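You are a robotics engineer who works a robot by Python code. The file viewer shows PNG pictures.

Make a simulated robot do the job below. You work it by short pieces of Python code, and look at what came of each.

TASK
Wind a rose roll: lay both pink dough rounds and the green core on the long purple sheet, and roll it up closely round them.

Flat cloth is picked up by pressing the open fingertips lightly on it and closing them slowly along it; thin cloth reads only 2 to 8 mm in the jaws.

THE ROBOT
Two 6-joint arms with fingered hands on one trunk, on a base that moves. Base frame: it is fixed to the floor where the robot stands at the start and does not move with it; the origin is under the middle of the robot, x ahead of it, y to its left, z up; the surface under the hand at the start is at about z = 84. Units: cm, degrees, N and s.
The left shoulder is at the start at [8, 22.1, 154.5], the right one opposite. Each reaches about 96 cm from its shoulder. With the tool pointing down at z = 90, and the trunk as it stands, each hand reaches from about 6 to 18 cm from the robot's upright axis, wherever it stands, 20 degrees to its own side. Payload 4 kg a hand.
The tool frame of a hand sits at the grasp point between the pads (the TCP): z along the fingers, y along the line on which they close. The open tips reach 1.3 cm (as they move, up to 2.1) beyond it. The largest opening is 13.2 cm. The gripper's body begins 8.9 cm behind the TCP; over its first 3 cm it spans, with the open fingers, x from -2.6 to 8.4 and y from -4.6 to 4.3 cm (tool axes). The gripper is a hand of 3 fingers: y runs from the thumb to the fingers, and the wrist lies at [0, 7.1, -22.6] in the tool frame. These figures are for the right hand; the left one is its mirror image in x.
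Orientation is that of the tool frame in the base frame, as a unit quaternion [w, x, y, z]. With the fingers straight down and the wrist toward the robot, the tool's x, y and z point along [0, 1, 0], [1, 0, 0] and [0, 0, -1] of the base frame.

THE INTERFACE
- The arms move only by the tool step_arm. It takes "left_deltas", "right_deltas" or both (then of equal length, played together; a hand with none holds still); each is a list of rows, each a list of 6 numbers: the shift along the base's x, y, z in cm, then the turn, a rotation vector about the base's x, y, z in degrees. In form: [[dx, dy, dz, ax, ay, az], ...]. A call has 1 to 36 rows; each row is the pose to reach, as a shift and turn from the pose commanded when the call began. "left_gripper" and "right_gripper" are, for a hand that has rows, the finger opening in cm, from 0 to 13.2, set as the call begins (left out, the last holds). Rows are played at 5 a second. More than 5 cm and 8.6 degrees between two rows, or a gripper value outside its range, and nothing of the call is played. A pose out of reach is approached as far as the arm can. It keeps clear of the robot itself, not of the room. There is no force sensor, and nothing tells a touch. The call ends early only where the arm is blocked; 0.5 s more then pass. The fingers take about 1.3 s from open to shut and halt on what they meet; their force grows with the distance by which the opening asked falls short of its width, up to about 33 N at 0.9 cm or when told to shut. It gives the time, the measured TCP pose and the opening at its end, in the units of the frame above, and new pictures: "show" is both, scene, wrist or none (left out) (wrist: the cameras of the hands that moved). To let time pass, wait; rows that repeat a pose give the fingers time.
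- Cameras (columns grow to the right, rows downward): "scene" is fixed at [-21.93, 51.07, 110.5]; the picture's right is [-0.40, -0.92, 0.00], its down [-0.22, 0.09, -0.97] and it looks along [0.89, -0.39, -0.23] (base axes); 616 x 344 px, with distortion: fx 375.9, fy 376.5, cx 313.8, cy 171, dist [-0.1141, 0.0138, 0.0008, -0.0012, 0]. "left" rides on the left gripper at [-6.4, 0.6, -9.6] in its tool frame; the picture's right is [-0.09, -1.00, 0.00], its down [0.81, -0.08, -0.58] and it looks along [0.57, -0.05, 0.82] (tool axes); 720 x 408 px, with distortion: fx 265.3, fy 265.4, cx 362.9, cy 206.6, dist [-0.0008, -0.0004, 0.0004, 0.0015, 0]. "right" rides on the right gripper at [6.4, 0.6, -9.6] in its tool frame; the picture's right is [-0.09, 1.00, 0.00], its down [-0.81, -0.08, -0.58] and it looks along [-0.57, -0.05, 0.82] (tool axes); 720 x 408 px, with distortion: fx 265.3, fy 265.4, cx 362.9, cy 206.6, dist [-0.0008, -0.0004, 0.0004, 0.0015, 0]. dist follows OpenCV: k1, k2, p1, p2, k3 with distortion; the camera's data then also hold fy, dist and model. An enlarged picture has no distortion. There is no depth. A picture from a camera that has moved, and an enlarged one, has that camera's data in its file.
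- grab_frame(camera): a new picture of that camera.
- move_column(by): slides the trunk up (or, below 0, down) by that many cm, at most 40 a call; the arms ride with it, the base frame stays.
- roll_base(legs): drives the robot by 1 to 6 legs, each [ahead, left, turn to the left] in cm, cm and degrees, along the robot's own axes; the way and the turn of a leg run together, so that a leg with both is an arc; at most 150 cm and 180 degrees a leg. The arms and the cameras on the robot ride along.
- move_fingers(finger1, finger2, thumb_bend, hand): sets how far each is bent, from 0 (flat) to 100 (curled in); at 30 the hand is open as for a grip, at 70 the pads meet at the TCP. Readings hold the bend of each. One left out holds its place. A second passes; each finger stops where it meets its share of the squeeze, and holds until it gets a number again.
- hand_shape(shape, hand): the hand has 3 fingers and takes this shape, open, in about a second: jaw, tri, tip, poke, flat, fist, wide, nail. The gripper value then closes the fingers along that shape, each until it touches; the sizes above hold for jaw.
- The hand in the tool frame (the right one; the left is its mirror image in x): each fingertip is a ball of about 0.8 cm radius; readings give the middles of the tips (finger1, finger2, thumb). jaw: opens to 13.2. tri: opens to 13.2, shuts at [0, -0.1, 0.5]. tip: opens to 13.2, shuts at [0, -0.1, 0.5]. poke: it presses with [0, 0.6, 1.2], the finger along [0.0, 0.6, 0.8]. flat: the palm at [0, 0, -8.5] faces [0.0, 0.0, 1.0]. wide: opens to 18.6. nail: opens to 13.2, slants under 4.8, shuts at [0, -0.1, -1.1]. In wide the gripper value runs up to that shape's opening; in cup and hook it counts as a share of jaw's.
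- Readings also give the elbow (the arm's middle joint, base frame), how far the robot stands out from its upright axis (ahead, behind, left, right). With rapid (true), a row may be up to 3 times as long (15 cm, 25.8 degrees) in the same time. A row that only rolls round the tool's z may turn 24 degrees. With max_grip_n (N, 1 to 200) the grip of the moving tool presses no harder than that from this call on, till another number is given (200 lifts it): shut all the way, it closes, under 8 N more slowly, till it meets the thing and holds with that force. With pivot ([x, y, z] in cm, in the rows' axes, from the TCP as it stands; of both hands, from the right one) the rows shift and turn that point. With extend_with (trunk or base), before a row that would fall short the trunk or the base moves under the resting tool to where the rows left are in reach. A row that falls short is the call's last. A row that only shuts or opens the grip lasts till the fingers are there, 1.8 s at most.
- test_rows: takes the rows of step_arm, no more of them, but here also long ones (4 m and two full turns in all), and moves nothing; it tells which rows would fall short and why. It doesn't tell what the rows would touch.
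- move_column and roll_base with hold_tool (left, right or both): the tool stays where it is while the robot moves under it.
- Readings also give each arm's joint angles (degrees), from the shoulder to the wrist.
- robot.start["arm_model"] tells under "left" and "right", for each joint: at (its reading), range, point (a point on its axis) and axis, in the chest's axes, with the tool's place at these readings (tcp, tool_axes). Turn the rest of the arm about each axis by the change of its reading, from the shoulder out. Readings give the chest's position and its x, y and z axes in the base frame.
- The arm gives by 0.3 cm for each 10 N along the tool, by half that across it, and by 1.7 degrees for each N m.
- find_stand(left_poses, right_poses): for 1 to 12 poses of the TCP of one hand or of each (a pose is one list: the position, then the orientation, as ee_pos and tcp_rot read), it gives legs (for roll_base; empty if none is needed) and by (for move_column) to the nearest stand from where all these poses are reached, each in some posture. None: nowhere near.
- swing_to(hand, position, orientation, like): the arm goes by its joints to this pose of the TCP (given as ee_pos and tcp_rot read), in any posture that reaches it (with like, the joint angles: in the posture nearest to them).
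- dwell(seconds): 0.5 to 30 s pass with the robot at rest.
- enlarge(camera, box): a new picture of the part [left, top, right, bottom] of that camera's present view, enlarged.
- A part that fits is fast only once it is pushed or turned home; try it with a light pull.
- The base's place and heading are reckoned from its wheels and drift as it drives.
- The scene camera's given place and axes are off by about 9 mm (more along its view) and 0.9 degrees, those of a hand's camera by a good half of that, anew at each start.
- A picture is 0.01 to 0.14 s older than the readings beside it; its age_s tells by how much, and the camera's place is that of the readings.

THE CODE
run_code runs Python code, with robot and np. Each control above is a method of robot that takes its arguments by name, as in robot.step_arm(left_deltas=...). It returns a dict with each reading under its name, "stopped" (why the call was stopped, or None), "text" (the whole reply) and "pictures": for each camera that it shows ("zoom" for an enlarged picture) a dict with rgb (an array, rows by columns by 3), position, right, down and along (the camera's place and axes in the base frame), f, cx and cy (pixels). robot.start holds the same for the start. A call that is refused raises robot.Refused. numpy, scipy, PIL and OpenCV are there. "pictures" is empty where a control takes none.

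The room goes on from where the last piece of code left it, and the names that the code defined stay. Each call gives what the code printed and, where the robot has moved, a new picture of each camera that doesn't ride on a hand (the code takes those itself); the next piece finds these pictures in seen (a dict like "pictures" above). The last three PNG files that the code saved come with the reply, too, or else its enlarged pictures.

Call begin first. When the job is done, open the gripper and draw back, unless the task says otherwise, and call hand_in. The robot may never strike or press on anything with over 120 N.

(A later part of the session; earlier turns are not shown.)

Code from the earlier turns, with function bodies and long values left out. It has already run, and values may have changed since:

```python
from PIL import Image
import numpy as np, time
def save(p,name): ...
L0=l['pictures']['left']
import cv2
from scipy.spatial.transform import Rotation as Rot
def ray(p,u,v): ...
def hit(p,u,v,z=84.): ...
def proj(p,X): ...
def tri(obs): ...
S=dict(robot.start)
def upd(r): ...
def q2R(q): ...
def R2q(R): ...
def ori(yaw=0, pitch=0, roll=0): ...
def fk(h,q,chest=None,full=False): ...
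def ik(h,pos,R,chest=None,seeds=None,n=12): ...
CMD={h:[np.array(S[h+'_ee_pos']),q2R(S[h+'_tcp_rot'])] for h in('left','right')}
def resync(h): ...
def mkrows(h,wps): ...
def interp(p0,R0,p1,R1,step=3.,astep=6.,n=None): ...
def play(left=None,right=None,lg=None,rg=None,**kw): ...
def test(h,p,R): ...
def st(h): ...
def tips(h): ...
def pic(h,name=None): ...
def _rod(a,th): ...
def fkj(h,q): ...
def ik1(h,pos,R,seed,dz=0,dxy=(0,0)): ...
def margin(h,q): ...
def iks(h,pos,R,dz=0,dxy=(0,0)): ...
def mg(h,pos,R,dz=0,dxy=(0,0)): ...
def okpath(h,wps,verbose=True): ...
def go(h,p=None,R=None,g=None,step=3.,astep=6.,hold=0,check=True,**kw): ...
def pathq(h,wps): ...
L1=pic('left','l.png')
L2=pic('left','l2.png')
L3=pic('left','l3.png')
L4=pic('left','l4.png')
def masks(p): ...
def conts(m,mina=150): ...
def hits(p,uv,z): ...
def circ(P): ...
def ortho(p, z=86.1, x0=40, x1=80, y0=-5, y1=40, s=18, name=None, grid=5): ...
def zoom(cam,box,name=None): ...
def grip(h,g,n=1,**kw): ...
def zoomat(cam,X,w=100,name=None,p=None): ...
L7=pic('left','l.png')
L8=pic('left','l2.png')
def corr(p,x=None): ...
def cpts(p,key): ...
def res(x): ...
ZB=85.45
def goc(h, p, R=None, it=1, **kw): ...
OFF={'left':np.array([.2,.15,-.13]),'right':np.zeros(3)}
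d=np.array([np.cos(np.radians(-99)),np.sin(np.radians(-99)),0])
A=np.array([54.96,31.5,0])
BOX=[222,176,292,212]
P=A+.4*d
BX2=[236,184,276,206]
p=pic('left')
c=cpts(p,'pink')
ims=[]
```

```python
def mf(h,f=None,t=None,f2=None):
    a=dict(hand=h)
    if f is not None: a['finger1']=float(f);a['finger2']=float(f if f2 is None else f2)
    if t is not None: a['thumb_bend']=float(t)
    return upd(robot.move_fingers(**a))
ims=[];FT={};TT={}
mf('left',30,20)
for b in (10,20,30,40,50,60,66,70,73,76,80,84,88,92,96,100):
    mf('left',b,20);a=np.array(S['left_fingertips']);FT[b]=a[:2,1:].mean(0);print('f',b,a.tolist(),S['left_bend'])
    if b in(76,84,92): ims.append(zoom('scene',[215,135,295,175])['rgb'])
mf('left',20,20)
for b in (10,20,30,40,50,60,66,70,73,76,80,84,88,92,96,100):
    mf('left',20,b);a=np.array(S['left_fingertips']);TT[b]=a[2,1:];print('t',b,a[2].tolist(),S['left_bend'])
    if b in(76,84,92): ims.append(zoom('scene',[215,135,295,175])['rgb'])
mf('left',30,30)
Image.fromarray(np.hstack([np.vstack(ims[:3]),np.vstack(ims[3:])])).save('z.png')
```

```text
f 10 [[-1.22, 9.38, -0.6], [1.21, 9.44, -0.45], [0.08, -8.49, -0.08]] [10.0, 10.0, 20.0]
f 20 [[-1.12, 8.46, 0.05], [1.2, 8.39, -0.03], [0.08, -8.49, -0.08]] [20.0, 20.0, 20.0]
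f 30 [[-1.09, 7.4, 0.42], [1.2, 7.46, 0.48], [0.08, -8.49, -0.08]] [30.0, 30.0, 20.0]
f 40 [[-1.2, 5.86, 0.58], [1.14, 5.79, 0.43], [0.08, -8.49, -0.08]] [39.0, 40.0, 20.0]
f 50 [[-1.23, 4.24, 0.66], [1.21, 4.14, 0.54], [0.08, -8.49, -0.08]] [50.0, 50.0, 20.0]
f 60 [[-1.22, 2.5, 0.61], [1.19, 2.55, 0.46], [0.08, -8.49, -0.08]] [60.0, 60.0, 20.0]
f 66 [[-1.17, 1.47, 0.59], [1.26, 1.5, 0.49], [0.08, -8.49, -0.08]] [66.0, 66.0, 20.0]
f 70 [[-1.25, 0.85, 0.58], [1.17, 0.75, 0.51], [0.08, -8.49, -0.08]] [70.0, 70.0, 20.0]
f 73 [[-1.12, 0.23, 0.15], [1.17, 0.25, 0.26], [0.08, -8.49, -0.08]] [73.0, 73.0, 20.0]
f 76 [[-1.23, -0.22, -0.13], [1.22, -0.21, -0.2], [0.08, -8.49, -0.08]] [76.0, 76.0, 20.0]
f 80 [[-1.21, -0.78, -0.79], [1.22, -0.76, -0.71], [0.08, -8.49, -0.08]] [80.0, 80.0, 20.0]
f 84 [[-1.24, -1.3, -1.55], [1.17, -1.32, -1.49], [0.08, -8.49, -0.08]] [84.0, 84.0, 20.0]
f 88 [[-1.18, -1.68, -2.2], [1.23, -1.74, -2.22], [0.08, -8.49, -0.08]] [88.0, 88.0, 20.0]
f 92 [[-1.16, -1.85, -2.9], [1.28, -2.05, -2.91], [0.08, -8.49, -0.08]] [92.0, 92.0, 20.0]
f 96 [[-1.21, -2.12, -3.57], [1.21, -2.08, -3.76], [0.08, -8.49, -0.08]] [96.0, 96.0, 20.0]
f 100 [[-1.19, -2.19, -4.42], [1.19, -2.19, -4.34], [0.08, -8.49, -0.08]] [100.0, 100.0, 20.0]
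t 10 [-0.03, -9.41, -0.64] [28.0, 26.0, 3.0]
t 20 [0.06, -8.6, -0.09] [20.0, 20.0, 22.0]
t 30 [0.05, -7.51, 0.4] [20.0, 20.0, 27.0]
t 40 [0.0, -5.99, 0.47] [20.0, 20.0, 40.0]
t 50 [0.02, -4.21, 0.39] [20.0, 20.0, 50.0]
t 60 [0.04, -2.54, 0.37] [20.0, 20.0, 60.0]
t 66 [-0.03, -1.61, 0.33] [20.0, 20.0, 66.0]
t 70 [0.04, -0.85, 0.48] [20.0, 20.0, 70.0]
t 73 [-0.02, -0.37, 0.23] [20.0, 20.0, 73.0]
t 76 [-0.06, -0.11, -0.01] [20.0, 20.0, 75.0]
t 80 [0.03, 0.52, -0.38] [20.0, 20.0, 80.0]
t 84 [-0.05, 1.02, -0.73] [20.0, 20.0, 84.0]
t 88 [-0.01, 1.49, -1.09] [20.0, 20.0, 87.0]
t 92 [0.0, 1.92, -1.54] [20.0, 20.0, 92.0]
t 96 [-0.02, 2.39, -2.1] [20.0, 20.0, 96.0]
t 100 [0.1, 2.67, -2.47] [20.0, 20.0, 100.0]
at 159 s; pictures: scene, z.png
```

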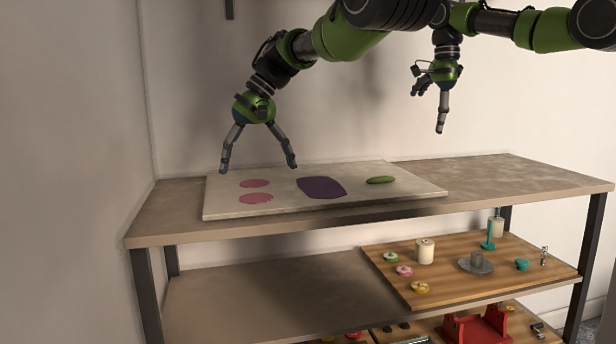

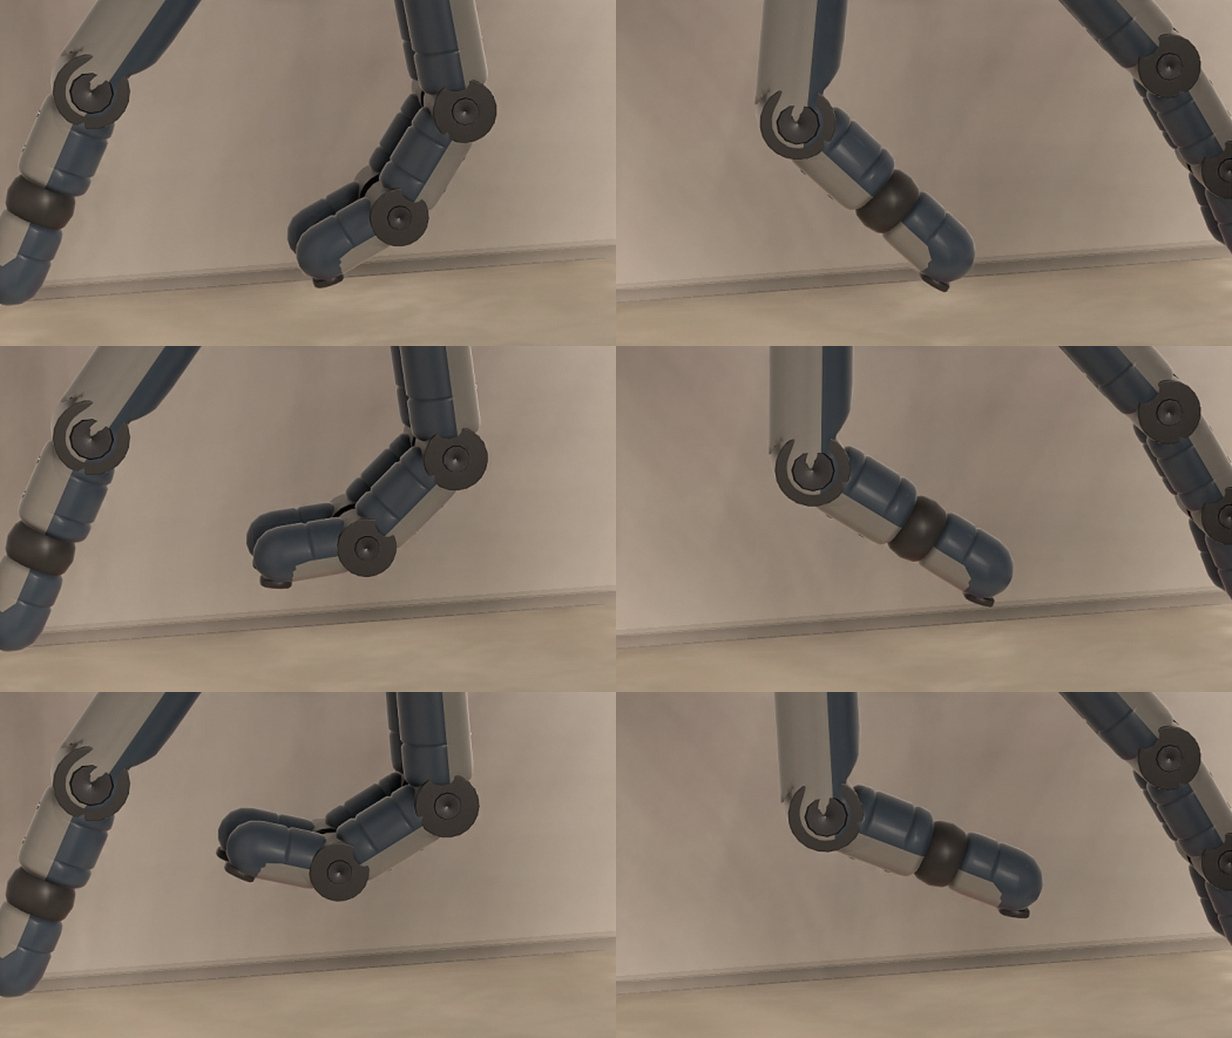

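```python
A=np.array([54.92,31.25,0]);P=A-.1*d
grip('left',7.2,3);goc('left',P+[0,0,88]);
for z in (87.2,86.9,86.78):
    go('left',P+[0,0,z]+OFF['left'],hold=2,check=False);print(z,S['left_ee_pos'],S['left_fingertips'])
BX2=[228,180,284,208]
ims=[zoom('scene',BX2)['rgb']]
for g in (6.5,6,5.5,5.1,4.7,4.3,3.9,3.5):
    grip('left',g,2);print(g,S['left_finger_gap'],S['left_ee_pos'])
    if g in(5.1,4.3,3.5): ims.append(zoom('scene',BX2)['rgb'])
def mont(ims,name,cols=2):
    h=max(i.shape[0] for i in ims);w=max(i.shape[1] for i in ims);rows=-(-len(ims)//cols)
    M=np.zeros((rows*h,cols*w,3),np.uint8)
    for k,i in enumerate(ims): M[k//cols*h:k//cols*h+i.shape[0],k%cols*w:k%cols*w+i.shape[1]]=i
    Image.fromarray(M).save(name)
mont(ims,'z.png');zoom('left',[230,110,490,290],'l.png')
```

```text
87.2 [54.99, 31.31, 86.94] [[-1.17, 4.37, 0.49], [1.23, 4.47, 0.5], [0.04, -4.47, 0.4]]
86.9 [55.05, 31.33, 86.91] [[-1.17, 4.37, 0.49], [1.23, 4.47, 0.5], [0.04, -4.47, 0.4]]
86.78 [55.04, 31.29, 86.88] [[-1.17, 4.37, 0.49], [1.2, 4.31, 0.5], [0.04, -4.47, 0.4]]
6.5 3.04 [55.14, 31.15, 86.92]
6 6.39 [55.09, 31.33, 86.91]
5.5 5.54 [55.09, 31.22, 86.96]
5.1 4.51 [55.1, 31.27, 87.0]
4.7 4.73 [55.1, 31.28, 86.87]
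4.3 2.82 [55.09, 31.26, 86.86]
3.9 3.44 [55.04, 31.2, 86.77]
3.5 3.65 [55.09, 31.17, 86.86]
at 176 s; pictures: scene, z.png, l.png
```

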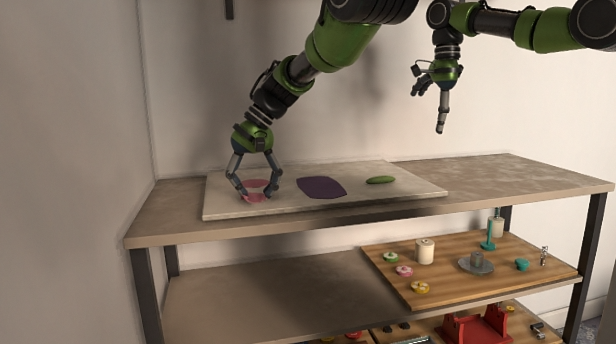

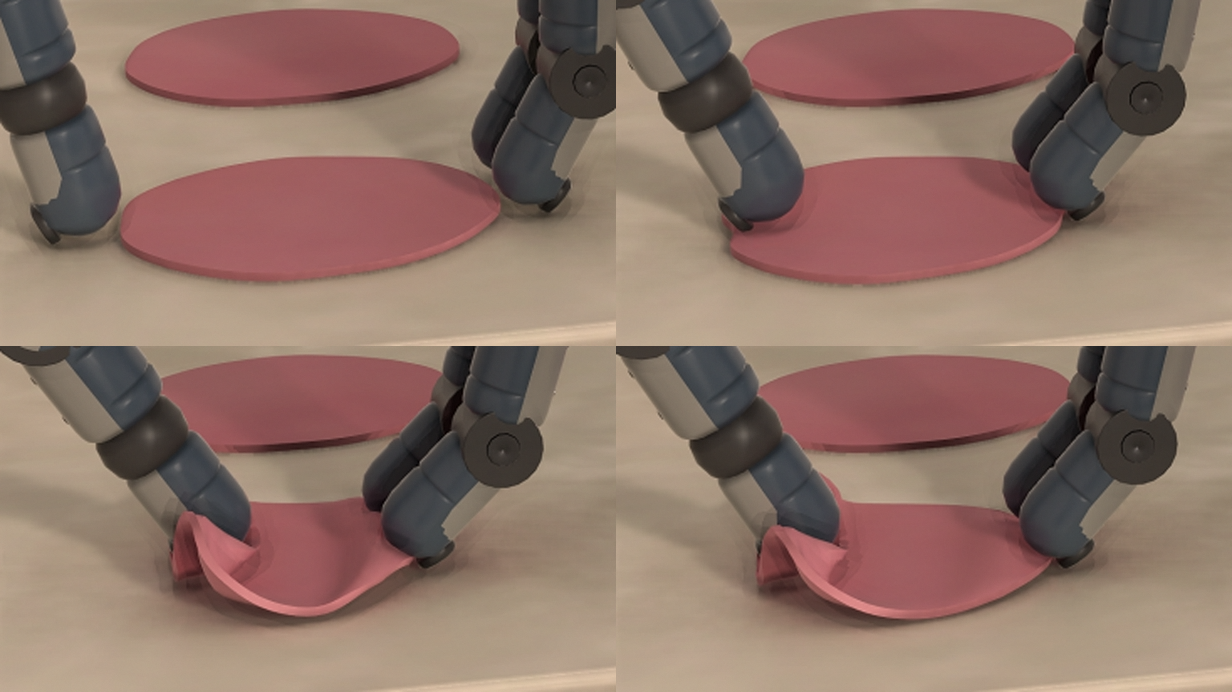

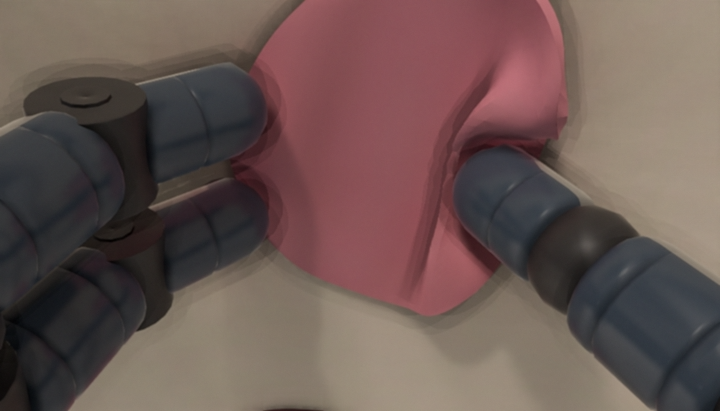

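```python
go('left',P+[0,0,87.05]+OFF['left'],hold=1,check=False)
ims=[zoom('scene',BX2)['rgb']]
for g in (4.2,5,6,7.5):
    grip('left',g,2);print(g,S['left_finger_gap'],S['left_ee_pos'])
    if g in(5,7.5): ims.append(zoom('scene',BX2)['rgb'])
go('left',P+[0,0,91],step=1);upd(robot.dwell(seconds=2));ims.append(zoom('scene',BX2)['rgb'])
mont(ims,'z.png');zoom('left',[230,60,490,240],'l.png')
```

```text
4.2 3.33 [54.84, 31.35, 86.97]
5 5.08 [54.88, 31.48, 86.95]
6 6.09 [54.86, 31.47, 86.9]
7.5 7.35 [54.87, 31.48, 86.9]
at 185 s; pictures: scene, z.png, l.png
```

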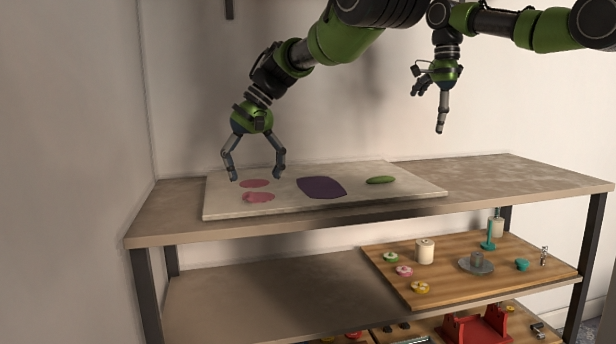

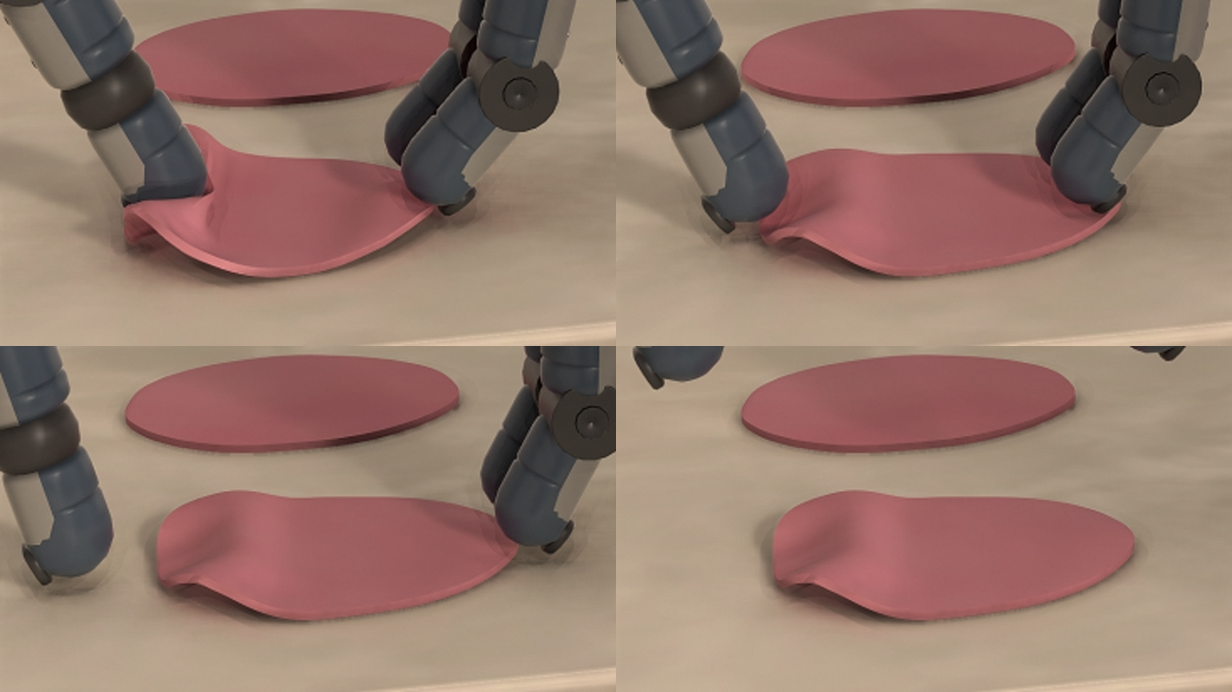

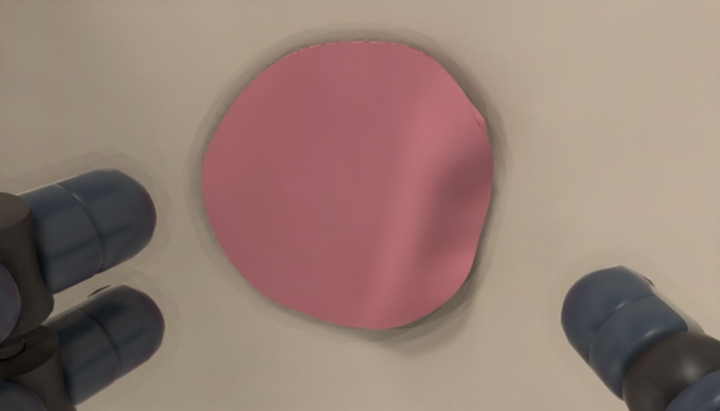

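```python
go('left',[50,28,95],ori(-99,0),g=13);p=pic('left','l.png');L9=p
im=ortho(corr(p),ZB,x0=36,x1=62,y0=8,y1=46,s=24,name='o.png',grid=2)
for h,yaw in(('left',-10),('right',-10),('right',170)):
  for dz in (0,-5):
    for pit in ((0,15,30,45) if yaw==-10 else(-30,-15,0,15,30)):
        print(h,yaw,dz,pit,[[mg(h,[x,16.7-(x-47)*.176,z],ori(yaw,pit),dz) for x in (44,50,56,62)] for z in (86.5,90,96)])
```

```text
left -10 0 0 [[1, 8, None, None], [-6, -1, 1, None], [-16, -13, -5, None]]
left -10 0 15 [[12, 14, 20, None], [5, 7, 12, 11], [-5, -3, 1, 7]]
left -10 0 30 [[27, 28, 30, 26], [21, 21, 23, 28], [11, 11, 13, 17]]
left -10 0 45 [[47, 46, 47, 38], [41, 40, 40, 43], [31, 30, 30, 32]]
left -10 -5 0 [[-8, -4, 7, None], [-15, -11, -3, None], [-25, -21, -15, -3]]
left -10 -5 15 [[3, 5, 9, 18], [-3, -1, 2, 9], [-13, -11, -8, -2]]
left -10 -5 30 [[19, 19, 21, 25], [13, 13, 14, 18], [3, 3, 4, 8]]
left -10 -5 45 [[38, 37, 37, 40], [33, 31, 31, 33], [23, 21, 21, 23]]
right -10 0 0 [[None, None, None, None], [None, None, None, None], [12, None, None, None]]
right -10 0 15 [[None, None, None, None], [23, None, None, None], [16, 20, None, None]]
right -10 0 30 [[21, None, None, None], [34, 21, None, None], [23, 25, 26, None]]
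right -10 0 45 [[22, 5, None, None], [36, 26, 6, None], [31, 34, 34, 16]]
right -10 -5 0 [[None, None, None, None], [15, None, None, None], [3, 8, None, None]]
right -10 -5 15 [[25, 5, None, None], [18, 22, None, None], [8, 10, 16, None]]
right -10 -5 30 [[32, 27, None, None], [25, 27, 22, None], [14, 16, 20, 21]]
right -10 -5 45 [[40, 32, 17, None], [33, 36, 31, 10], [22, 25, 28, 33]]
right 170 0 -30 [[None, None, None, None], [24, 15, None, None], [41, 40, 31, 16]]
right 170 0 -15 [[20, 1, None, None], [35, 26, 7, None], [44, 44, 35, 18]]
right 170 0 0 [[23, None, None, None], [36, 24, None, None], [43, 42, 30, -1]]
right 170 0 15 [[11, None, None, None], [28, 6, None, None], [41, 33, 10, None]]
right 170 0 30 [[None, None, None, None], [None, None, None, None], [31, 5, None, None]]
right 170 -5 -30 [[31, 23, 7, None], [41, 37, 27, 9], [39, 46, 45, 35]]
right 170 -5 -15 [[39, 31, 17, None], [45, 42, 32, 13], [39, 45, 47, 35]]
right 170 -5 0 [[40, 30, 9, None], [45, 40, 26, None], [36, 42, 42, 26]]
right 170 -5 15 [[33, 16, None, None], [43, 30, 1, None], [33, 38, 29, None]]
right 170 -5 30 [[13, None, None, None], [28, None, None, None], [31, 28, None, None]]
at 186 s; pictures: scene, l.png, o.png
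```

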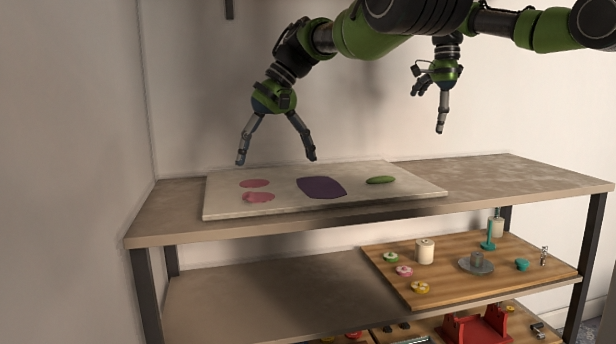

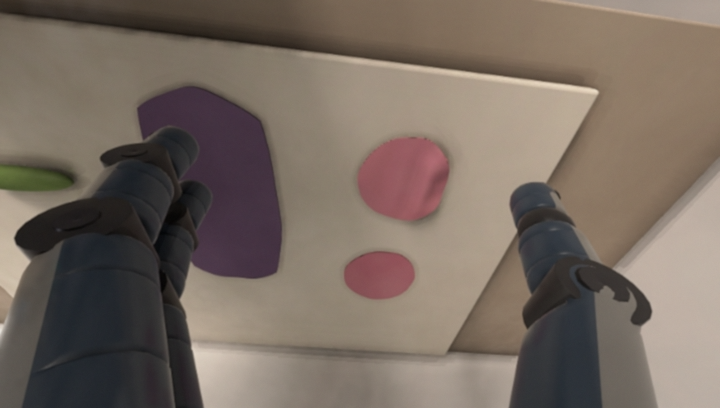

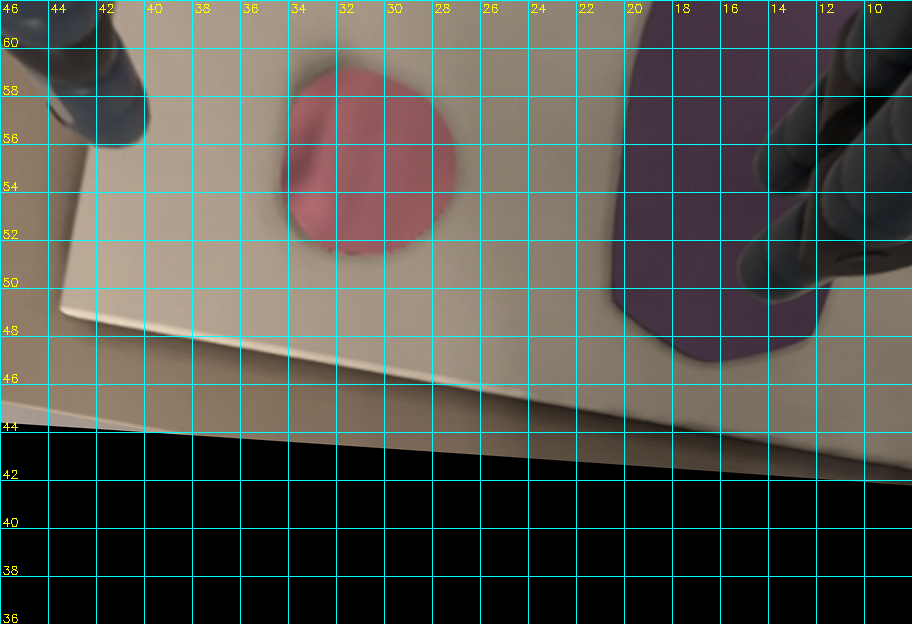

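```python
TH=-10.2;U=np.array([np.cos(np.radians(TH)),np.sin(np.radians(TH)),0]);V=np.array([-U[1],U[0],0]);Zv=np.array([0,0,1.]);O=np.array([44.2,17.25,ZB])
def W(u,v,w=0): return O+u*U+v*V+w*Zv
def UV(X): X=np.array(X)-O; return np.stack([X@U,X@V,X[...,2]],-1)
def orthoB(p,w=.15,u0=-4,u1=26,v0=-12,v1=20,s=24,name=None,grid=2):
    vs=np.arange(v1,v0,-1/s);us=np.arange(u1,u0,-1/s);Y,X=np.meshgrid(vs,us)
    uv=proj(p,O+X.ravel()[:,None]*U+Y.ravel()[:,None]*V+w*Zv).reshape(X.shape+(2,)).astype(np.float32)
    im=cv2.remap(p['rgb'],uv[...,0],uv[...,1],cv2.INTER_CUBIC).copy();ov=im.copy()
    for x in range(int(np.ceil(u0/grid))*grid,int(u1)+1,grid):
        r=int((u1-x)*s);cv2.line(ov,(0,r),(im.shape[1],r),(0,255,255),1)
    for y in range(int(np.ceil(v0/grid))*grid,int(v1)+1,grid):
        c=int((v1-y)*s);cv2.line(ov,(c,0),(c,im.shape[0]),(0,255,255),1)
    im=cv2.addWeighted(im,.7,ov,.3,0)
    for x in range(int(np.ceil(u0/grid))*grid,int(u1)+1,grid): cv2.putText(im,str(x),(2,int((u1-x)*s)-2),0,.4,(255,255,0),1)
    for y in range(int(np.ceil(v0/grid))*grid,int(v1)+1,grid): cv2.putText(im,str(y),(int((v1-y)*s)+2,12),0,.4,(255,255,0),1)
    if name: Image.fromarray(im).save(name)
    return im
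orthoB(corr(L2),name='o.png')
c=UV(hits(corr(L8),conts(masks(L8)['grn'])[0],ZB+1));print(c.min(0),c.max(0))
c=UV(hits(corr(L7),conts(masks(L7)['grn'])[0],ZB+1));print(c.min(0),c.max(0))
for yaw in (170,150,130):
  for pit in (0,-20):
    for roll in (-25,-45):
        R=ori(yaw,pit,roll);o=[]
        for P_ in (W(0,-12,6),W(0,-22,6),W(8,-22,6),W(15,-22,6)):
            q=iks('right',P_,R);o.append(round(margin('right',q[0])) if q else None)
        print(yaw,pit,roll,o,q[0] if q else None)
```

```text
[  9.8  -18.71   1.  ] [ 11.87 -13.25   1.  ]
[  9.86 -18.5    1.  ] [ 12.   -10.87   1.  ]
170 0 -25 [57, 37, 24, 17] [ -10.07    3.42    0.     77.69    8.24  -35.69 -155.39]
170 0 -45 [42, 32, 34, 37] [  -0.81    3.16    0.     70.12 -127.     30.98   -8.35]
170 -20 -25 [54, 43, 52, 32] [ -13.97   -4.32    0.     79.89  -13.16  -11.65 -139.7 ]
170 -20 -45 [46, 43, 54, 53] [ -2.49  -2.18   0.    69.92 100.55 -21.37 115.97]
150 0 -25 [58, 48, 57, 59] [ -15.81    1.11    0.     80.38  -21.8   -39.27 -113.34]
150 0 -45 [52, 43, 53, 43] [  -8.13   -3.28    0.     77.3     5.73  -17.04 -129.29]
150 -20 -25 [51, 46, 54, 62] [-23.87  -3.71   0.    79.27 -64.61 -32.74 -77.68]
150 -20 -45 [53, 42, 50, 46] [ -14.13   -6.65    0.     74.55 -117.83  -10.48  -14.99]
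130 0 -25 [42, 50, 57, 62] [-22.     1.74   0.    79.67 -39.85 -52.89 -82.28]
130 0 -45 [55, 43, 52, 61] [-18.44  -5.36   0.    79.47 -51.25 -30.75 -59.49]
130 -20 -25 [32, 38, 50, 57] [-31.8    1.24   0.    73.86 -68.71 -57.56 -62.12]
130 -20 -45 [43, 47, 53, 56] [-27.24  -5.21   0.    73.11 -89.51 -40.53 -31.67]
at 186 s; pictures: o.png
```

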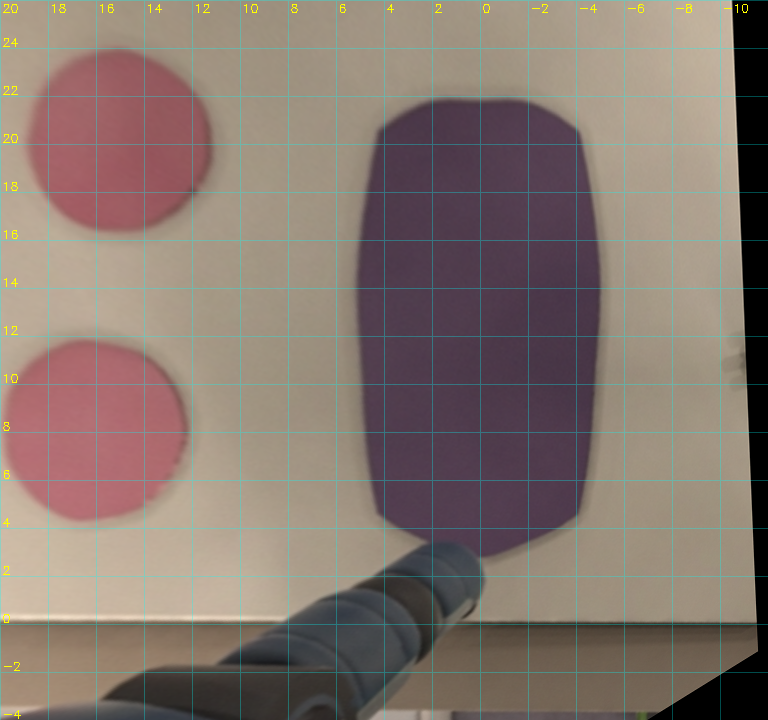

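```python
seq=[([54,-16,100],ori(30,25,10)),([52,-16,99],ori(80,0,10)),([49,-12,98],ori(125,0,-15)),(W(2,-22,10),ori(155,0,-35))]
cur=CMD['right'];wps=[]
for p_,R_ in seq:
    wps+=interp(*cur,p_,R_,3,7);cur=[np.array(p_,float),R_]
print(pathq('right',wps),len(wps));print(okpath('right',wps))
if okpath('right',wps,False): play(right=wps);st('right');R2=pic('right','r.png')
```

```text
[7, 5, 4, 2, 1, 0, 0, -2, -2, -3, -3, -2, -1, 0, 1, 5, 9, 13, 18, 23, 29, 35, 41, 44, 43, 42, 42, 42, 43] 29
right hand would fall short: row 7, 8, 9, 10, 11, 12, 13, 14, 15 (row 7: joint 5 at its end (1 is at the shoulder); short by 0.2 cm and 4.0 degrees; another posture of the arm reaches the last pose; with extend_with the robot looks for a place from which the rows are in reach)
right fingertips at the last pose, as now bent (base frame): [[34.8, -2.5, 94.7], [35.6, -0.7, 96.1], [48.7, -7.9, 95.4]]
False
at 186 s; pictures: scene
```

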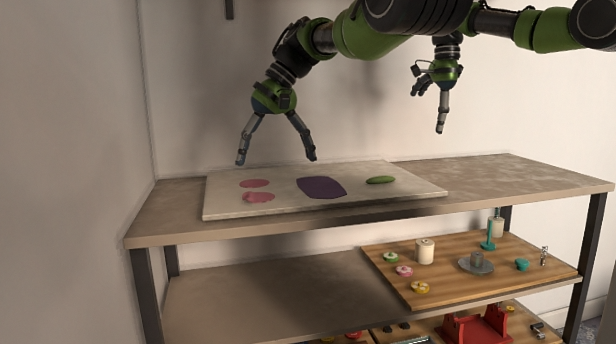

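```python
def chain(h,seq,step=3,astep=7):
    cur=CMD[h];wps=[]
    for p_,R_ in seq:
        wps+=interp(*cur,p_,R_,step,astep);cur=[np.array(p_,float),R_]
    return wps
def lean(a): return Rot.from_rotvec(-V*np.radians(a))
seq=[([56,-16,99],lean(28)*ori(30)),([55,-15,98],lean(20)*ori(80)),([50,-12,97],lean(10)*ori(125,0,-15)),(W(2,-22,10),ori(155,0,-35))]
wps=chain('right',seq)
print(pathq('right',wps),len(wps))
if okpath('right',wps): play(right=wps);st('right');R2=pic('right','r.png')
```

```text
[7, 6, 5, 5, 5, 6, 6, 7, 8, 10, 11, 13, 15, 17, 21, 25, 30, 34, 39, 44, 48, 46, 44, 43, 43, 43] 26
right pos [41.69 -4.95 95.82] err [-0.58 -0.19  0.37] rot err [0.15 0.29 0.08] gap 13.18 bend [30.0, 30.0, 30.0] q [-20.9, -21.7, 0.0, 105.7, -15.7, -34.5, -112.2]
at 192 s; pictures: scene, r.png
```

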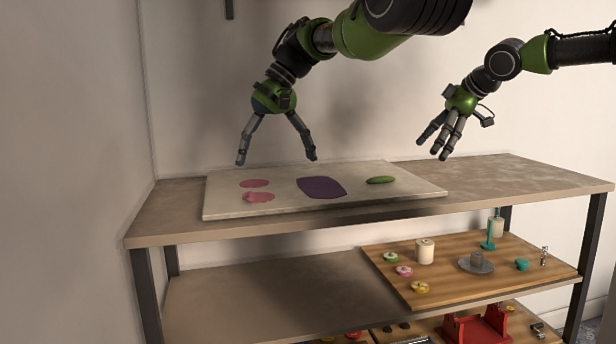

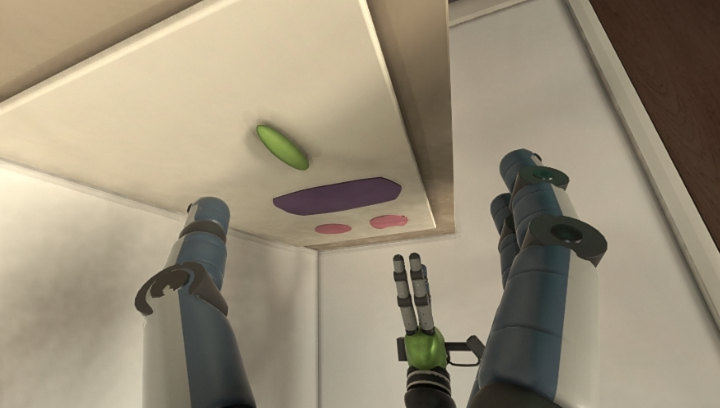

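```python
FB=np.array([[10,9.4,-.52],[20,8.43,0],[30,7.4,.48],[40,5.8,.52],[50,4.17,.52],[60,2.5,.52],[70,.8,.52],[73,.25,.2],[76,-.22,-.16],[80,-.77,-.75],[84,-1.3,-1.5],[88,-1.7,-2.2],[92,-1.95,-2.9],[96,-2.1,-3.65],[100,-2.2,-4.4]])
TB=np.array([[10,-9.4,-.64],[20,-8.55,-.09],[30,-7.5,.4],[40,-5.9,.4],[50,-4.22,.4],[60,-2.55,.4],[70,-.87,.42],[73,-.42,.22],[76,-.05,-.02],[80,.52,-.38],[84,1.02,-.73],[88,1.49,-1.1],[92,1.93,-1.55],[96,2.37,-2.05],[100,2.7,-2.5]])
def ftip(b): return np.array([0,np.interp(b,FB[:,0],FB[:,1]),np.interp(b,FB[:,0],FB[:,2])])
def ttip(b): return np.array([0,np.interp(b,TB[:,0],TB[:,1]),np.interp(b,TB[:,0],TB[:,2])])
def at(X,R,loc): return np.array(X)-R.apply(loc)
def lo(p): return ori(TH,p)
def side(X,w=180,name=None,flip=True):
    p=pic('right');u,v=proj(corr(p),X)[0];H,Wd=p['rgb'].shape[:2];h=w*H/Wd
    u=np.clip(u,w/2,Wd-w/2);v=np.clip(v,h/2,H-h/2)
    z=zoom('right',[round(u-w/2),round(v-h/2),round(u+w/2),round(v+h/2)]);z['cam']='right'
    global LASTZ; LASTZ=z
    im=z['rgb'][::-1,::-1].copy()
    if name: Image.fromarray(im).save(name)
    return im
go('right',W(-1,-15,4.5),ori(168,0,-42));st('right')
mf('left',40,94)
wps=chain('left',[([50,29,95],lean(15)*ori(-60)),(at(W(7.5,15.2,4),lo(17),ftip(40)),lo(17))])
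print(pathq('left',wps))
if okpath('left',wps): play(left=wps);st('left');print(UV(tips('left')))
side(W(4,15,2),200,'r.png');pic('left','l.png')
```

```text
right pos [40.14  2.46 90.27] err [-0.42 -0.2   0.32] rot err [ 0.22 -0.05  0.08] gap 13.18 bend [30.0, 30.0, 30.0] q [-27.0, -16.4, 0.0, 89.3, -0.6, -17.5, -124.8]
[27, 25, 23, 22, 20, 19, 17, 16, 15, 14, 13, 13, 13, 14]
left pos [48.37 31.87 88.35] err [-0.29 -0.02  0.1 ] rot err [ 0.04 -0.15 -0.05] gap 2.96 bend [40.0, 40.0, 94.0] q [13.5, 6.8, 0.0, 74.3, -9.2, -102.0, -24.0]
[[ 7.21 13.91  4.06]
 [ 7.19 16.28  4.04]
 [ 3.12 15.14  5.27]]
at 198 s; pictures: scene, r.png, l.png
```

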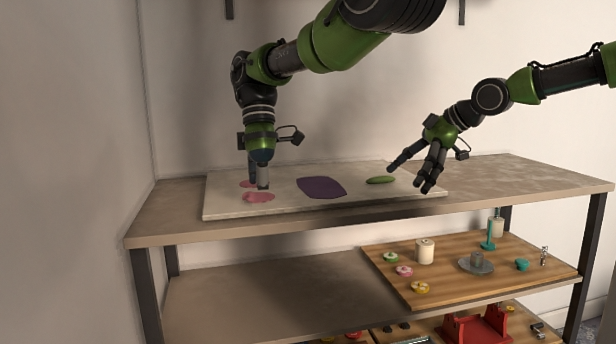

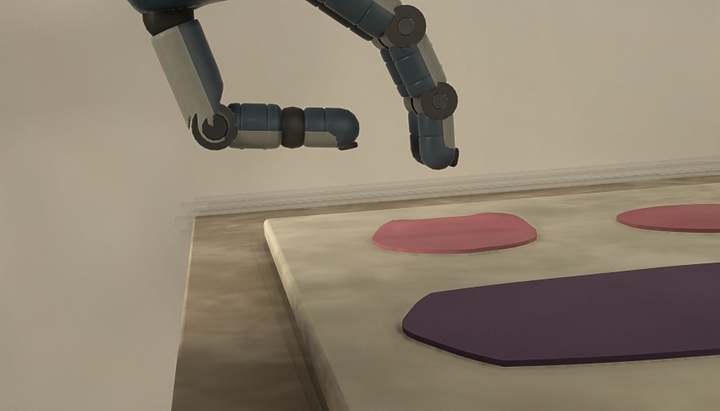

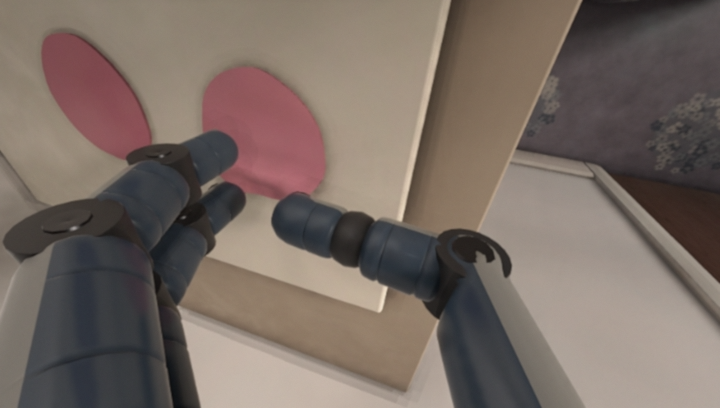

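```python
OFF['left']=np.array([.27,.05,-.1])
def tipgo(X,R,loc,h='left',**kw):
    kw.setdefault('check',False);return go(h,at(X,R,loc)+OFF[h],R,**kw)
def mtip(loc,h='left'): return UV(q2R(S[h+'_tcp_rot']).apply(loc)+np.array(S[h+'_ee_pos']))
R=lo(17);loc=ftip(40)
for w in (2,1.3,1.1,1.0,.9,.82):
    tipgo(W(7.3,15.6,w),R,loc,hold=1,step=1);print(w,mtip(loc),S['left_bend'])
ims=[side(W(4,15,1),150)]
tipgo(W(5.3,15.6,.82),R,loc,step=.3);print(mtip(loc))
ims.append(side(W(4,15,1),150));mont(ims,'r.png',1)
```

```text
2 [ 7.37 15.64  2.03] [40.0, 40.0, 94.0]
1.3 [ 7.37 15.49  1.32] [40.0, 40.0, 94.0]
1.1 [ 7.4  15.64  1.16] [40.0, 40.0, 94.0]
1.0 [ 7.26 15.61  0.95] [40.0, 40.0, 94.0]
0.9 [ 7.25 15.6   0.92] [40.0, 40.0, 94.0]
0.82 [ 7.24 15.59  0.93] [40.0, 40.0, 94.0]
[ 5.39 15.44  1.  ]
at 204 s; pictures: scene, r.png
```

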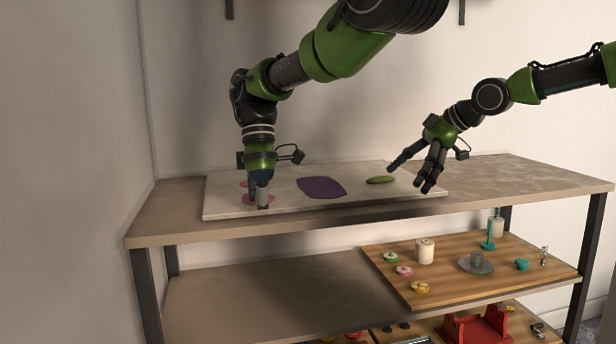

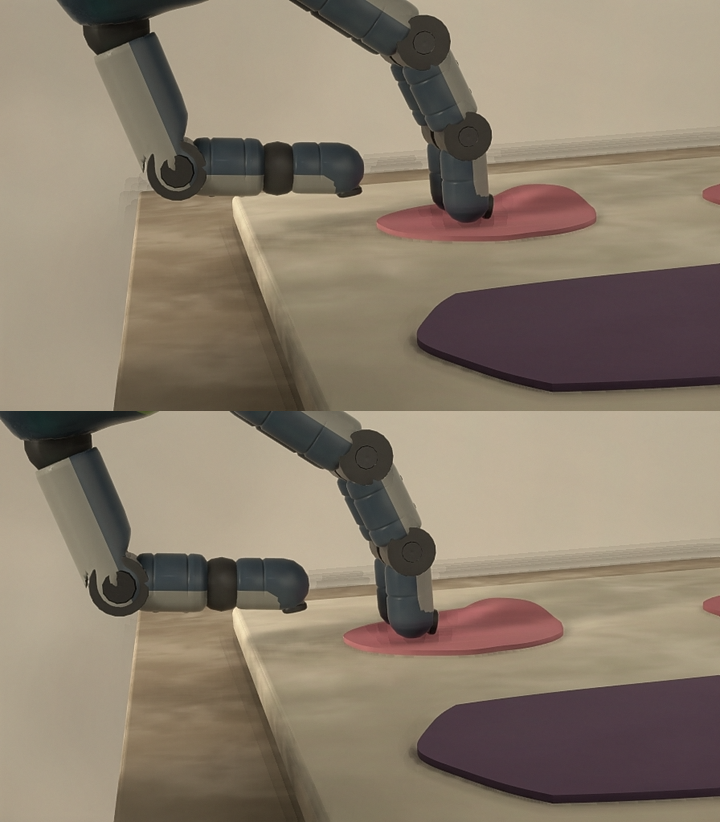

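```python
tipgo(W(5.3,15.6,2),R,loc,step=.6);tipgo(W(7.6,15.6,2),R,loc)
for w in (1.2,.95,.74):
    tipgo(W(7.6,15.6,w),R,loc,hold=1,step=.5)
print(mtip(loc));ims=[side(W(3,15,1),150)]
tipgo(W(5.1,15.6,.74),R,loc,step=.25);print(mtip(loc));ims.append(side(W(3,15,1),150))
tipgo(W(2.6,15.6,.74),R,loc,step=.25);print(mtip(loc));ims.append(side(W(3,15,1),150))
mont(ims,'r.png',1)
```

```text
[ 7.64 15.56  0.96]
[ 5.12 15.45  0.82]
[ 2.58 15.51  0.9 ]
at 213 s; pictures: scene, r.png
```

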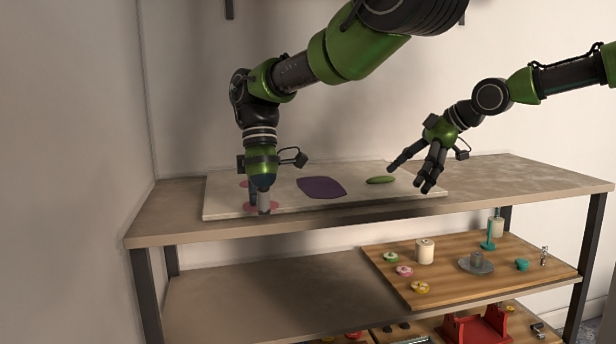

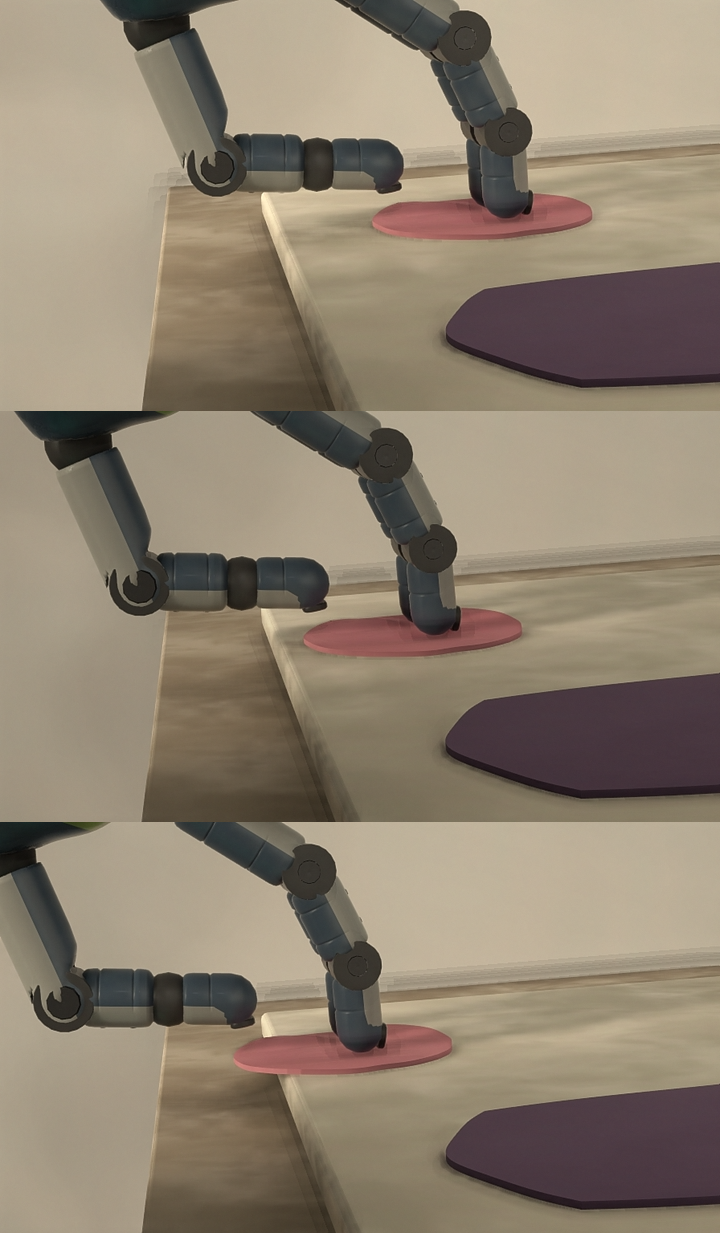

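```python
tipgo(W(1.65,15.6,.74),R,loc,step=.25);print(mtip(loc))
tipgo(W(1.65,15.6,2.5),R,loc,step=.6)
side(W(1,15,0),120,'r.png');zr=LASTZ;p=pic('left','l.png')
for n,o in dict(tfl=[(L0,330,250),(L1,316,308),(L2,272,297),(L3,268,270),(L4,216,271)],tnl=[(L3,512,388),(L4,437,372),(L2,470,406)]).items():
    o=[(corr(a),b,c) for a,b,c in o];X=tri(o);print(n,X,UV(X))
z=zoom('scene',[196,196,286,246],'z.png')
```

```text
[ 1.65 15.53  0.89]
tfl [87.74 50.44 84.44] [36.98 40.38 -1.01]
tnl [47.23 66.2  79.93] [-5.69 48.71 -5.52]
at 215 s; pictures: scene, r.png, l.png, z.png
```

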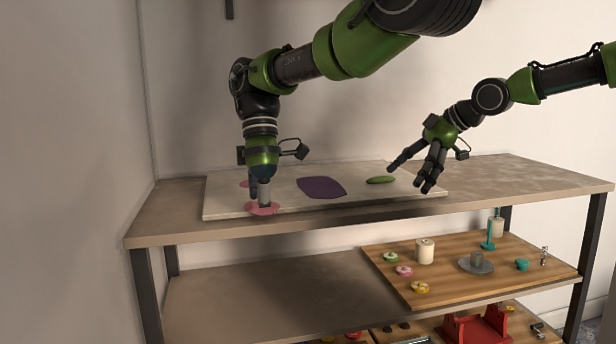

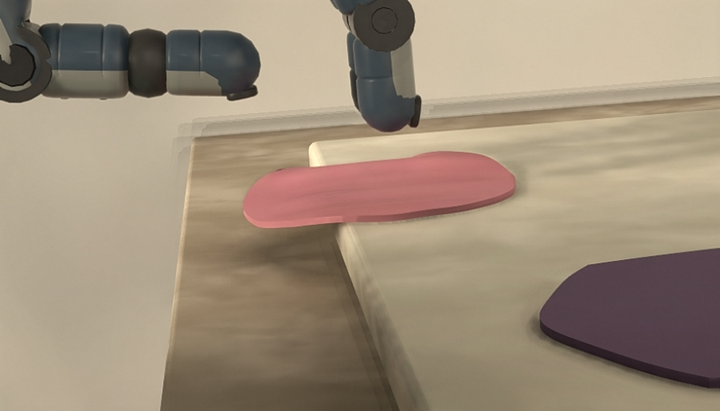

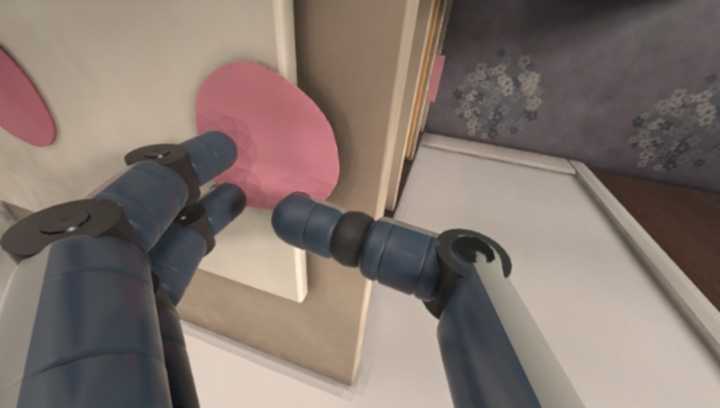

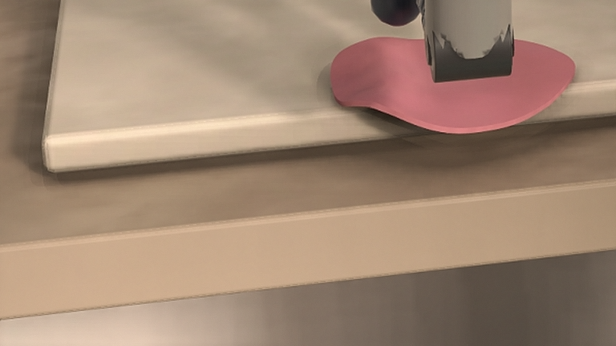

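```python
c=UV(hits(corr(p),conts(masks(p)['pink'])[0],ZB));k=c[:,0].argmin();print(c[k],c.min(0),c.max(0))
tipgo(W(1.65,15.6,5),R,loc);mf('left',40,44)
tl=ttip(44);R=lo(20)
tipgo(W(-3.6,15.4,3),R,tl,check=True)
for w in (1,.3,0,-.12,-.2,-.3):
    tipgo(W(-3.5,15.4,w),R,tl,hold=1,step=.8);print(w,mtip(tl),S['left_bend'])
side(W(-1,15,0),100,'r.png');zoom('left',[380,80,620,290],'l.png')
```

```text
[-2.47 15.68  0.  ] [-2.47 11.52  0.  ] [ 5.09 18.88  0.  ]
1 [-3.46 15.24  1.06] [40.0, 40.0, 44.0]
0.3 [-3.36 15.3   0.34] [40.0, 40.0, 44.0]
0 [-3.47 15.29  0.05] [40.0, 40.0, 44.0]
-0.12 [-3.36 15.4  -0.13] [40.0, 40.0, 44.0]
-0.2 [-3.4  15.38 -0.18] [40.0, 40.0, 44.0]
-0.3 [-3.55 15.33 -0.28] [40.0, 40.0, 44.0]
at 222 s; pictures: scene, r.png, l.png
```

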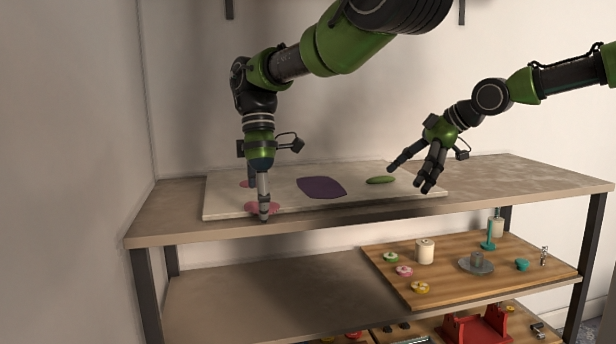

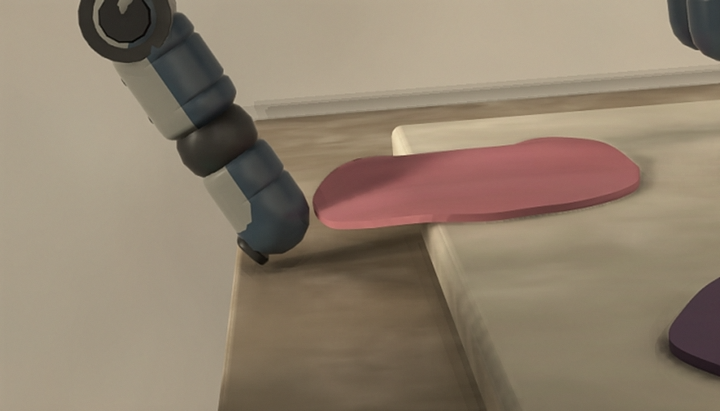

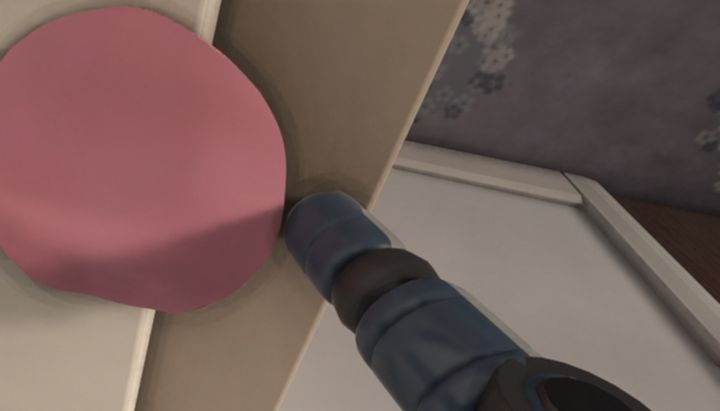

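```python
ims=[]
def tpath(pts,loc,h='left',step=.25,astep=3,yaw=None):
    # pts: (u,v,w,pitch) of the point loc; moves by interpolating these
    global TP
    wps=[];cur=np.array(TP,float)
    for q in pts:
        q=np.array(q,float);n=max(1,int(np.ceil(max(np.linalg.norm((q-cur)[:3])/step,abs(q[3]-cur[3])/astep))))
        for k in range(1,n+1):
            a=cur+(q-cur)*k/n;R_=lo(a[3]);wps.append((at(W(*a[:3]),R_,loc)+OFF[h],R_))
        cur=q
    m=pathq(h,wps)
    if any(x is None or x<1 for x in m): print(m);raise RuntimeError('reach')
    play(**{h:wps});TP=cur
TP=[-3.5,15.4,-.3,20]
for q in ([-3.1,15.4,-.25,22],[-2.8,15.4,-.15,36],[-2.45,15.4,-.05,50]):
    tpath([q],tl);print(mtip(tl));ims.append(side(W(-1,15,0),100))
mont(ims,'r.png',1)
```

```text
[-3.31 15.45 -0.24]
[-2.76 15.33 -0.11]
[-2.42 15.26 -0.07]
at 227 s; pictures: scene, r.png
```

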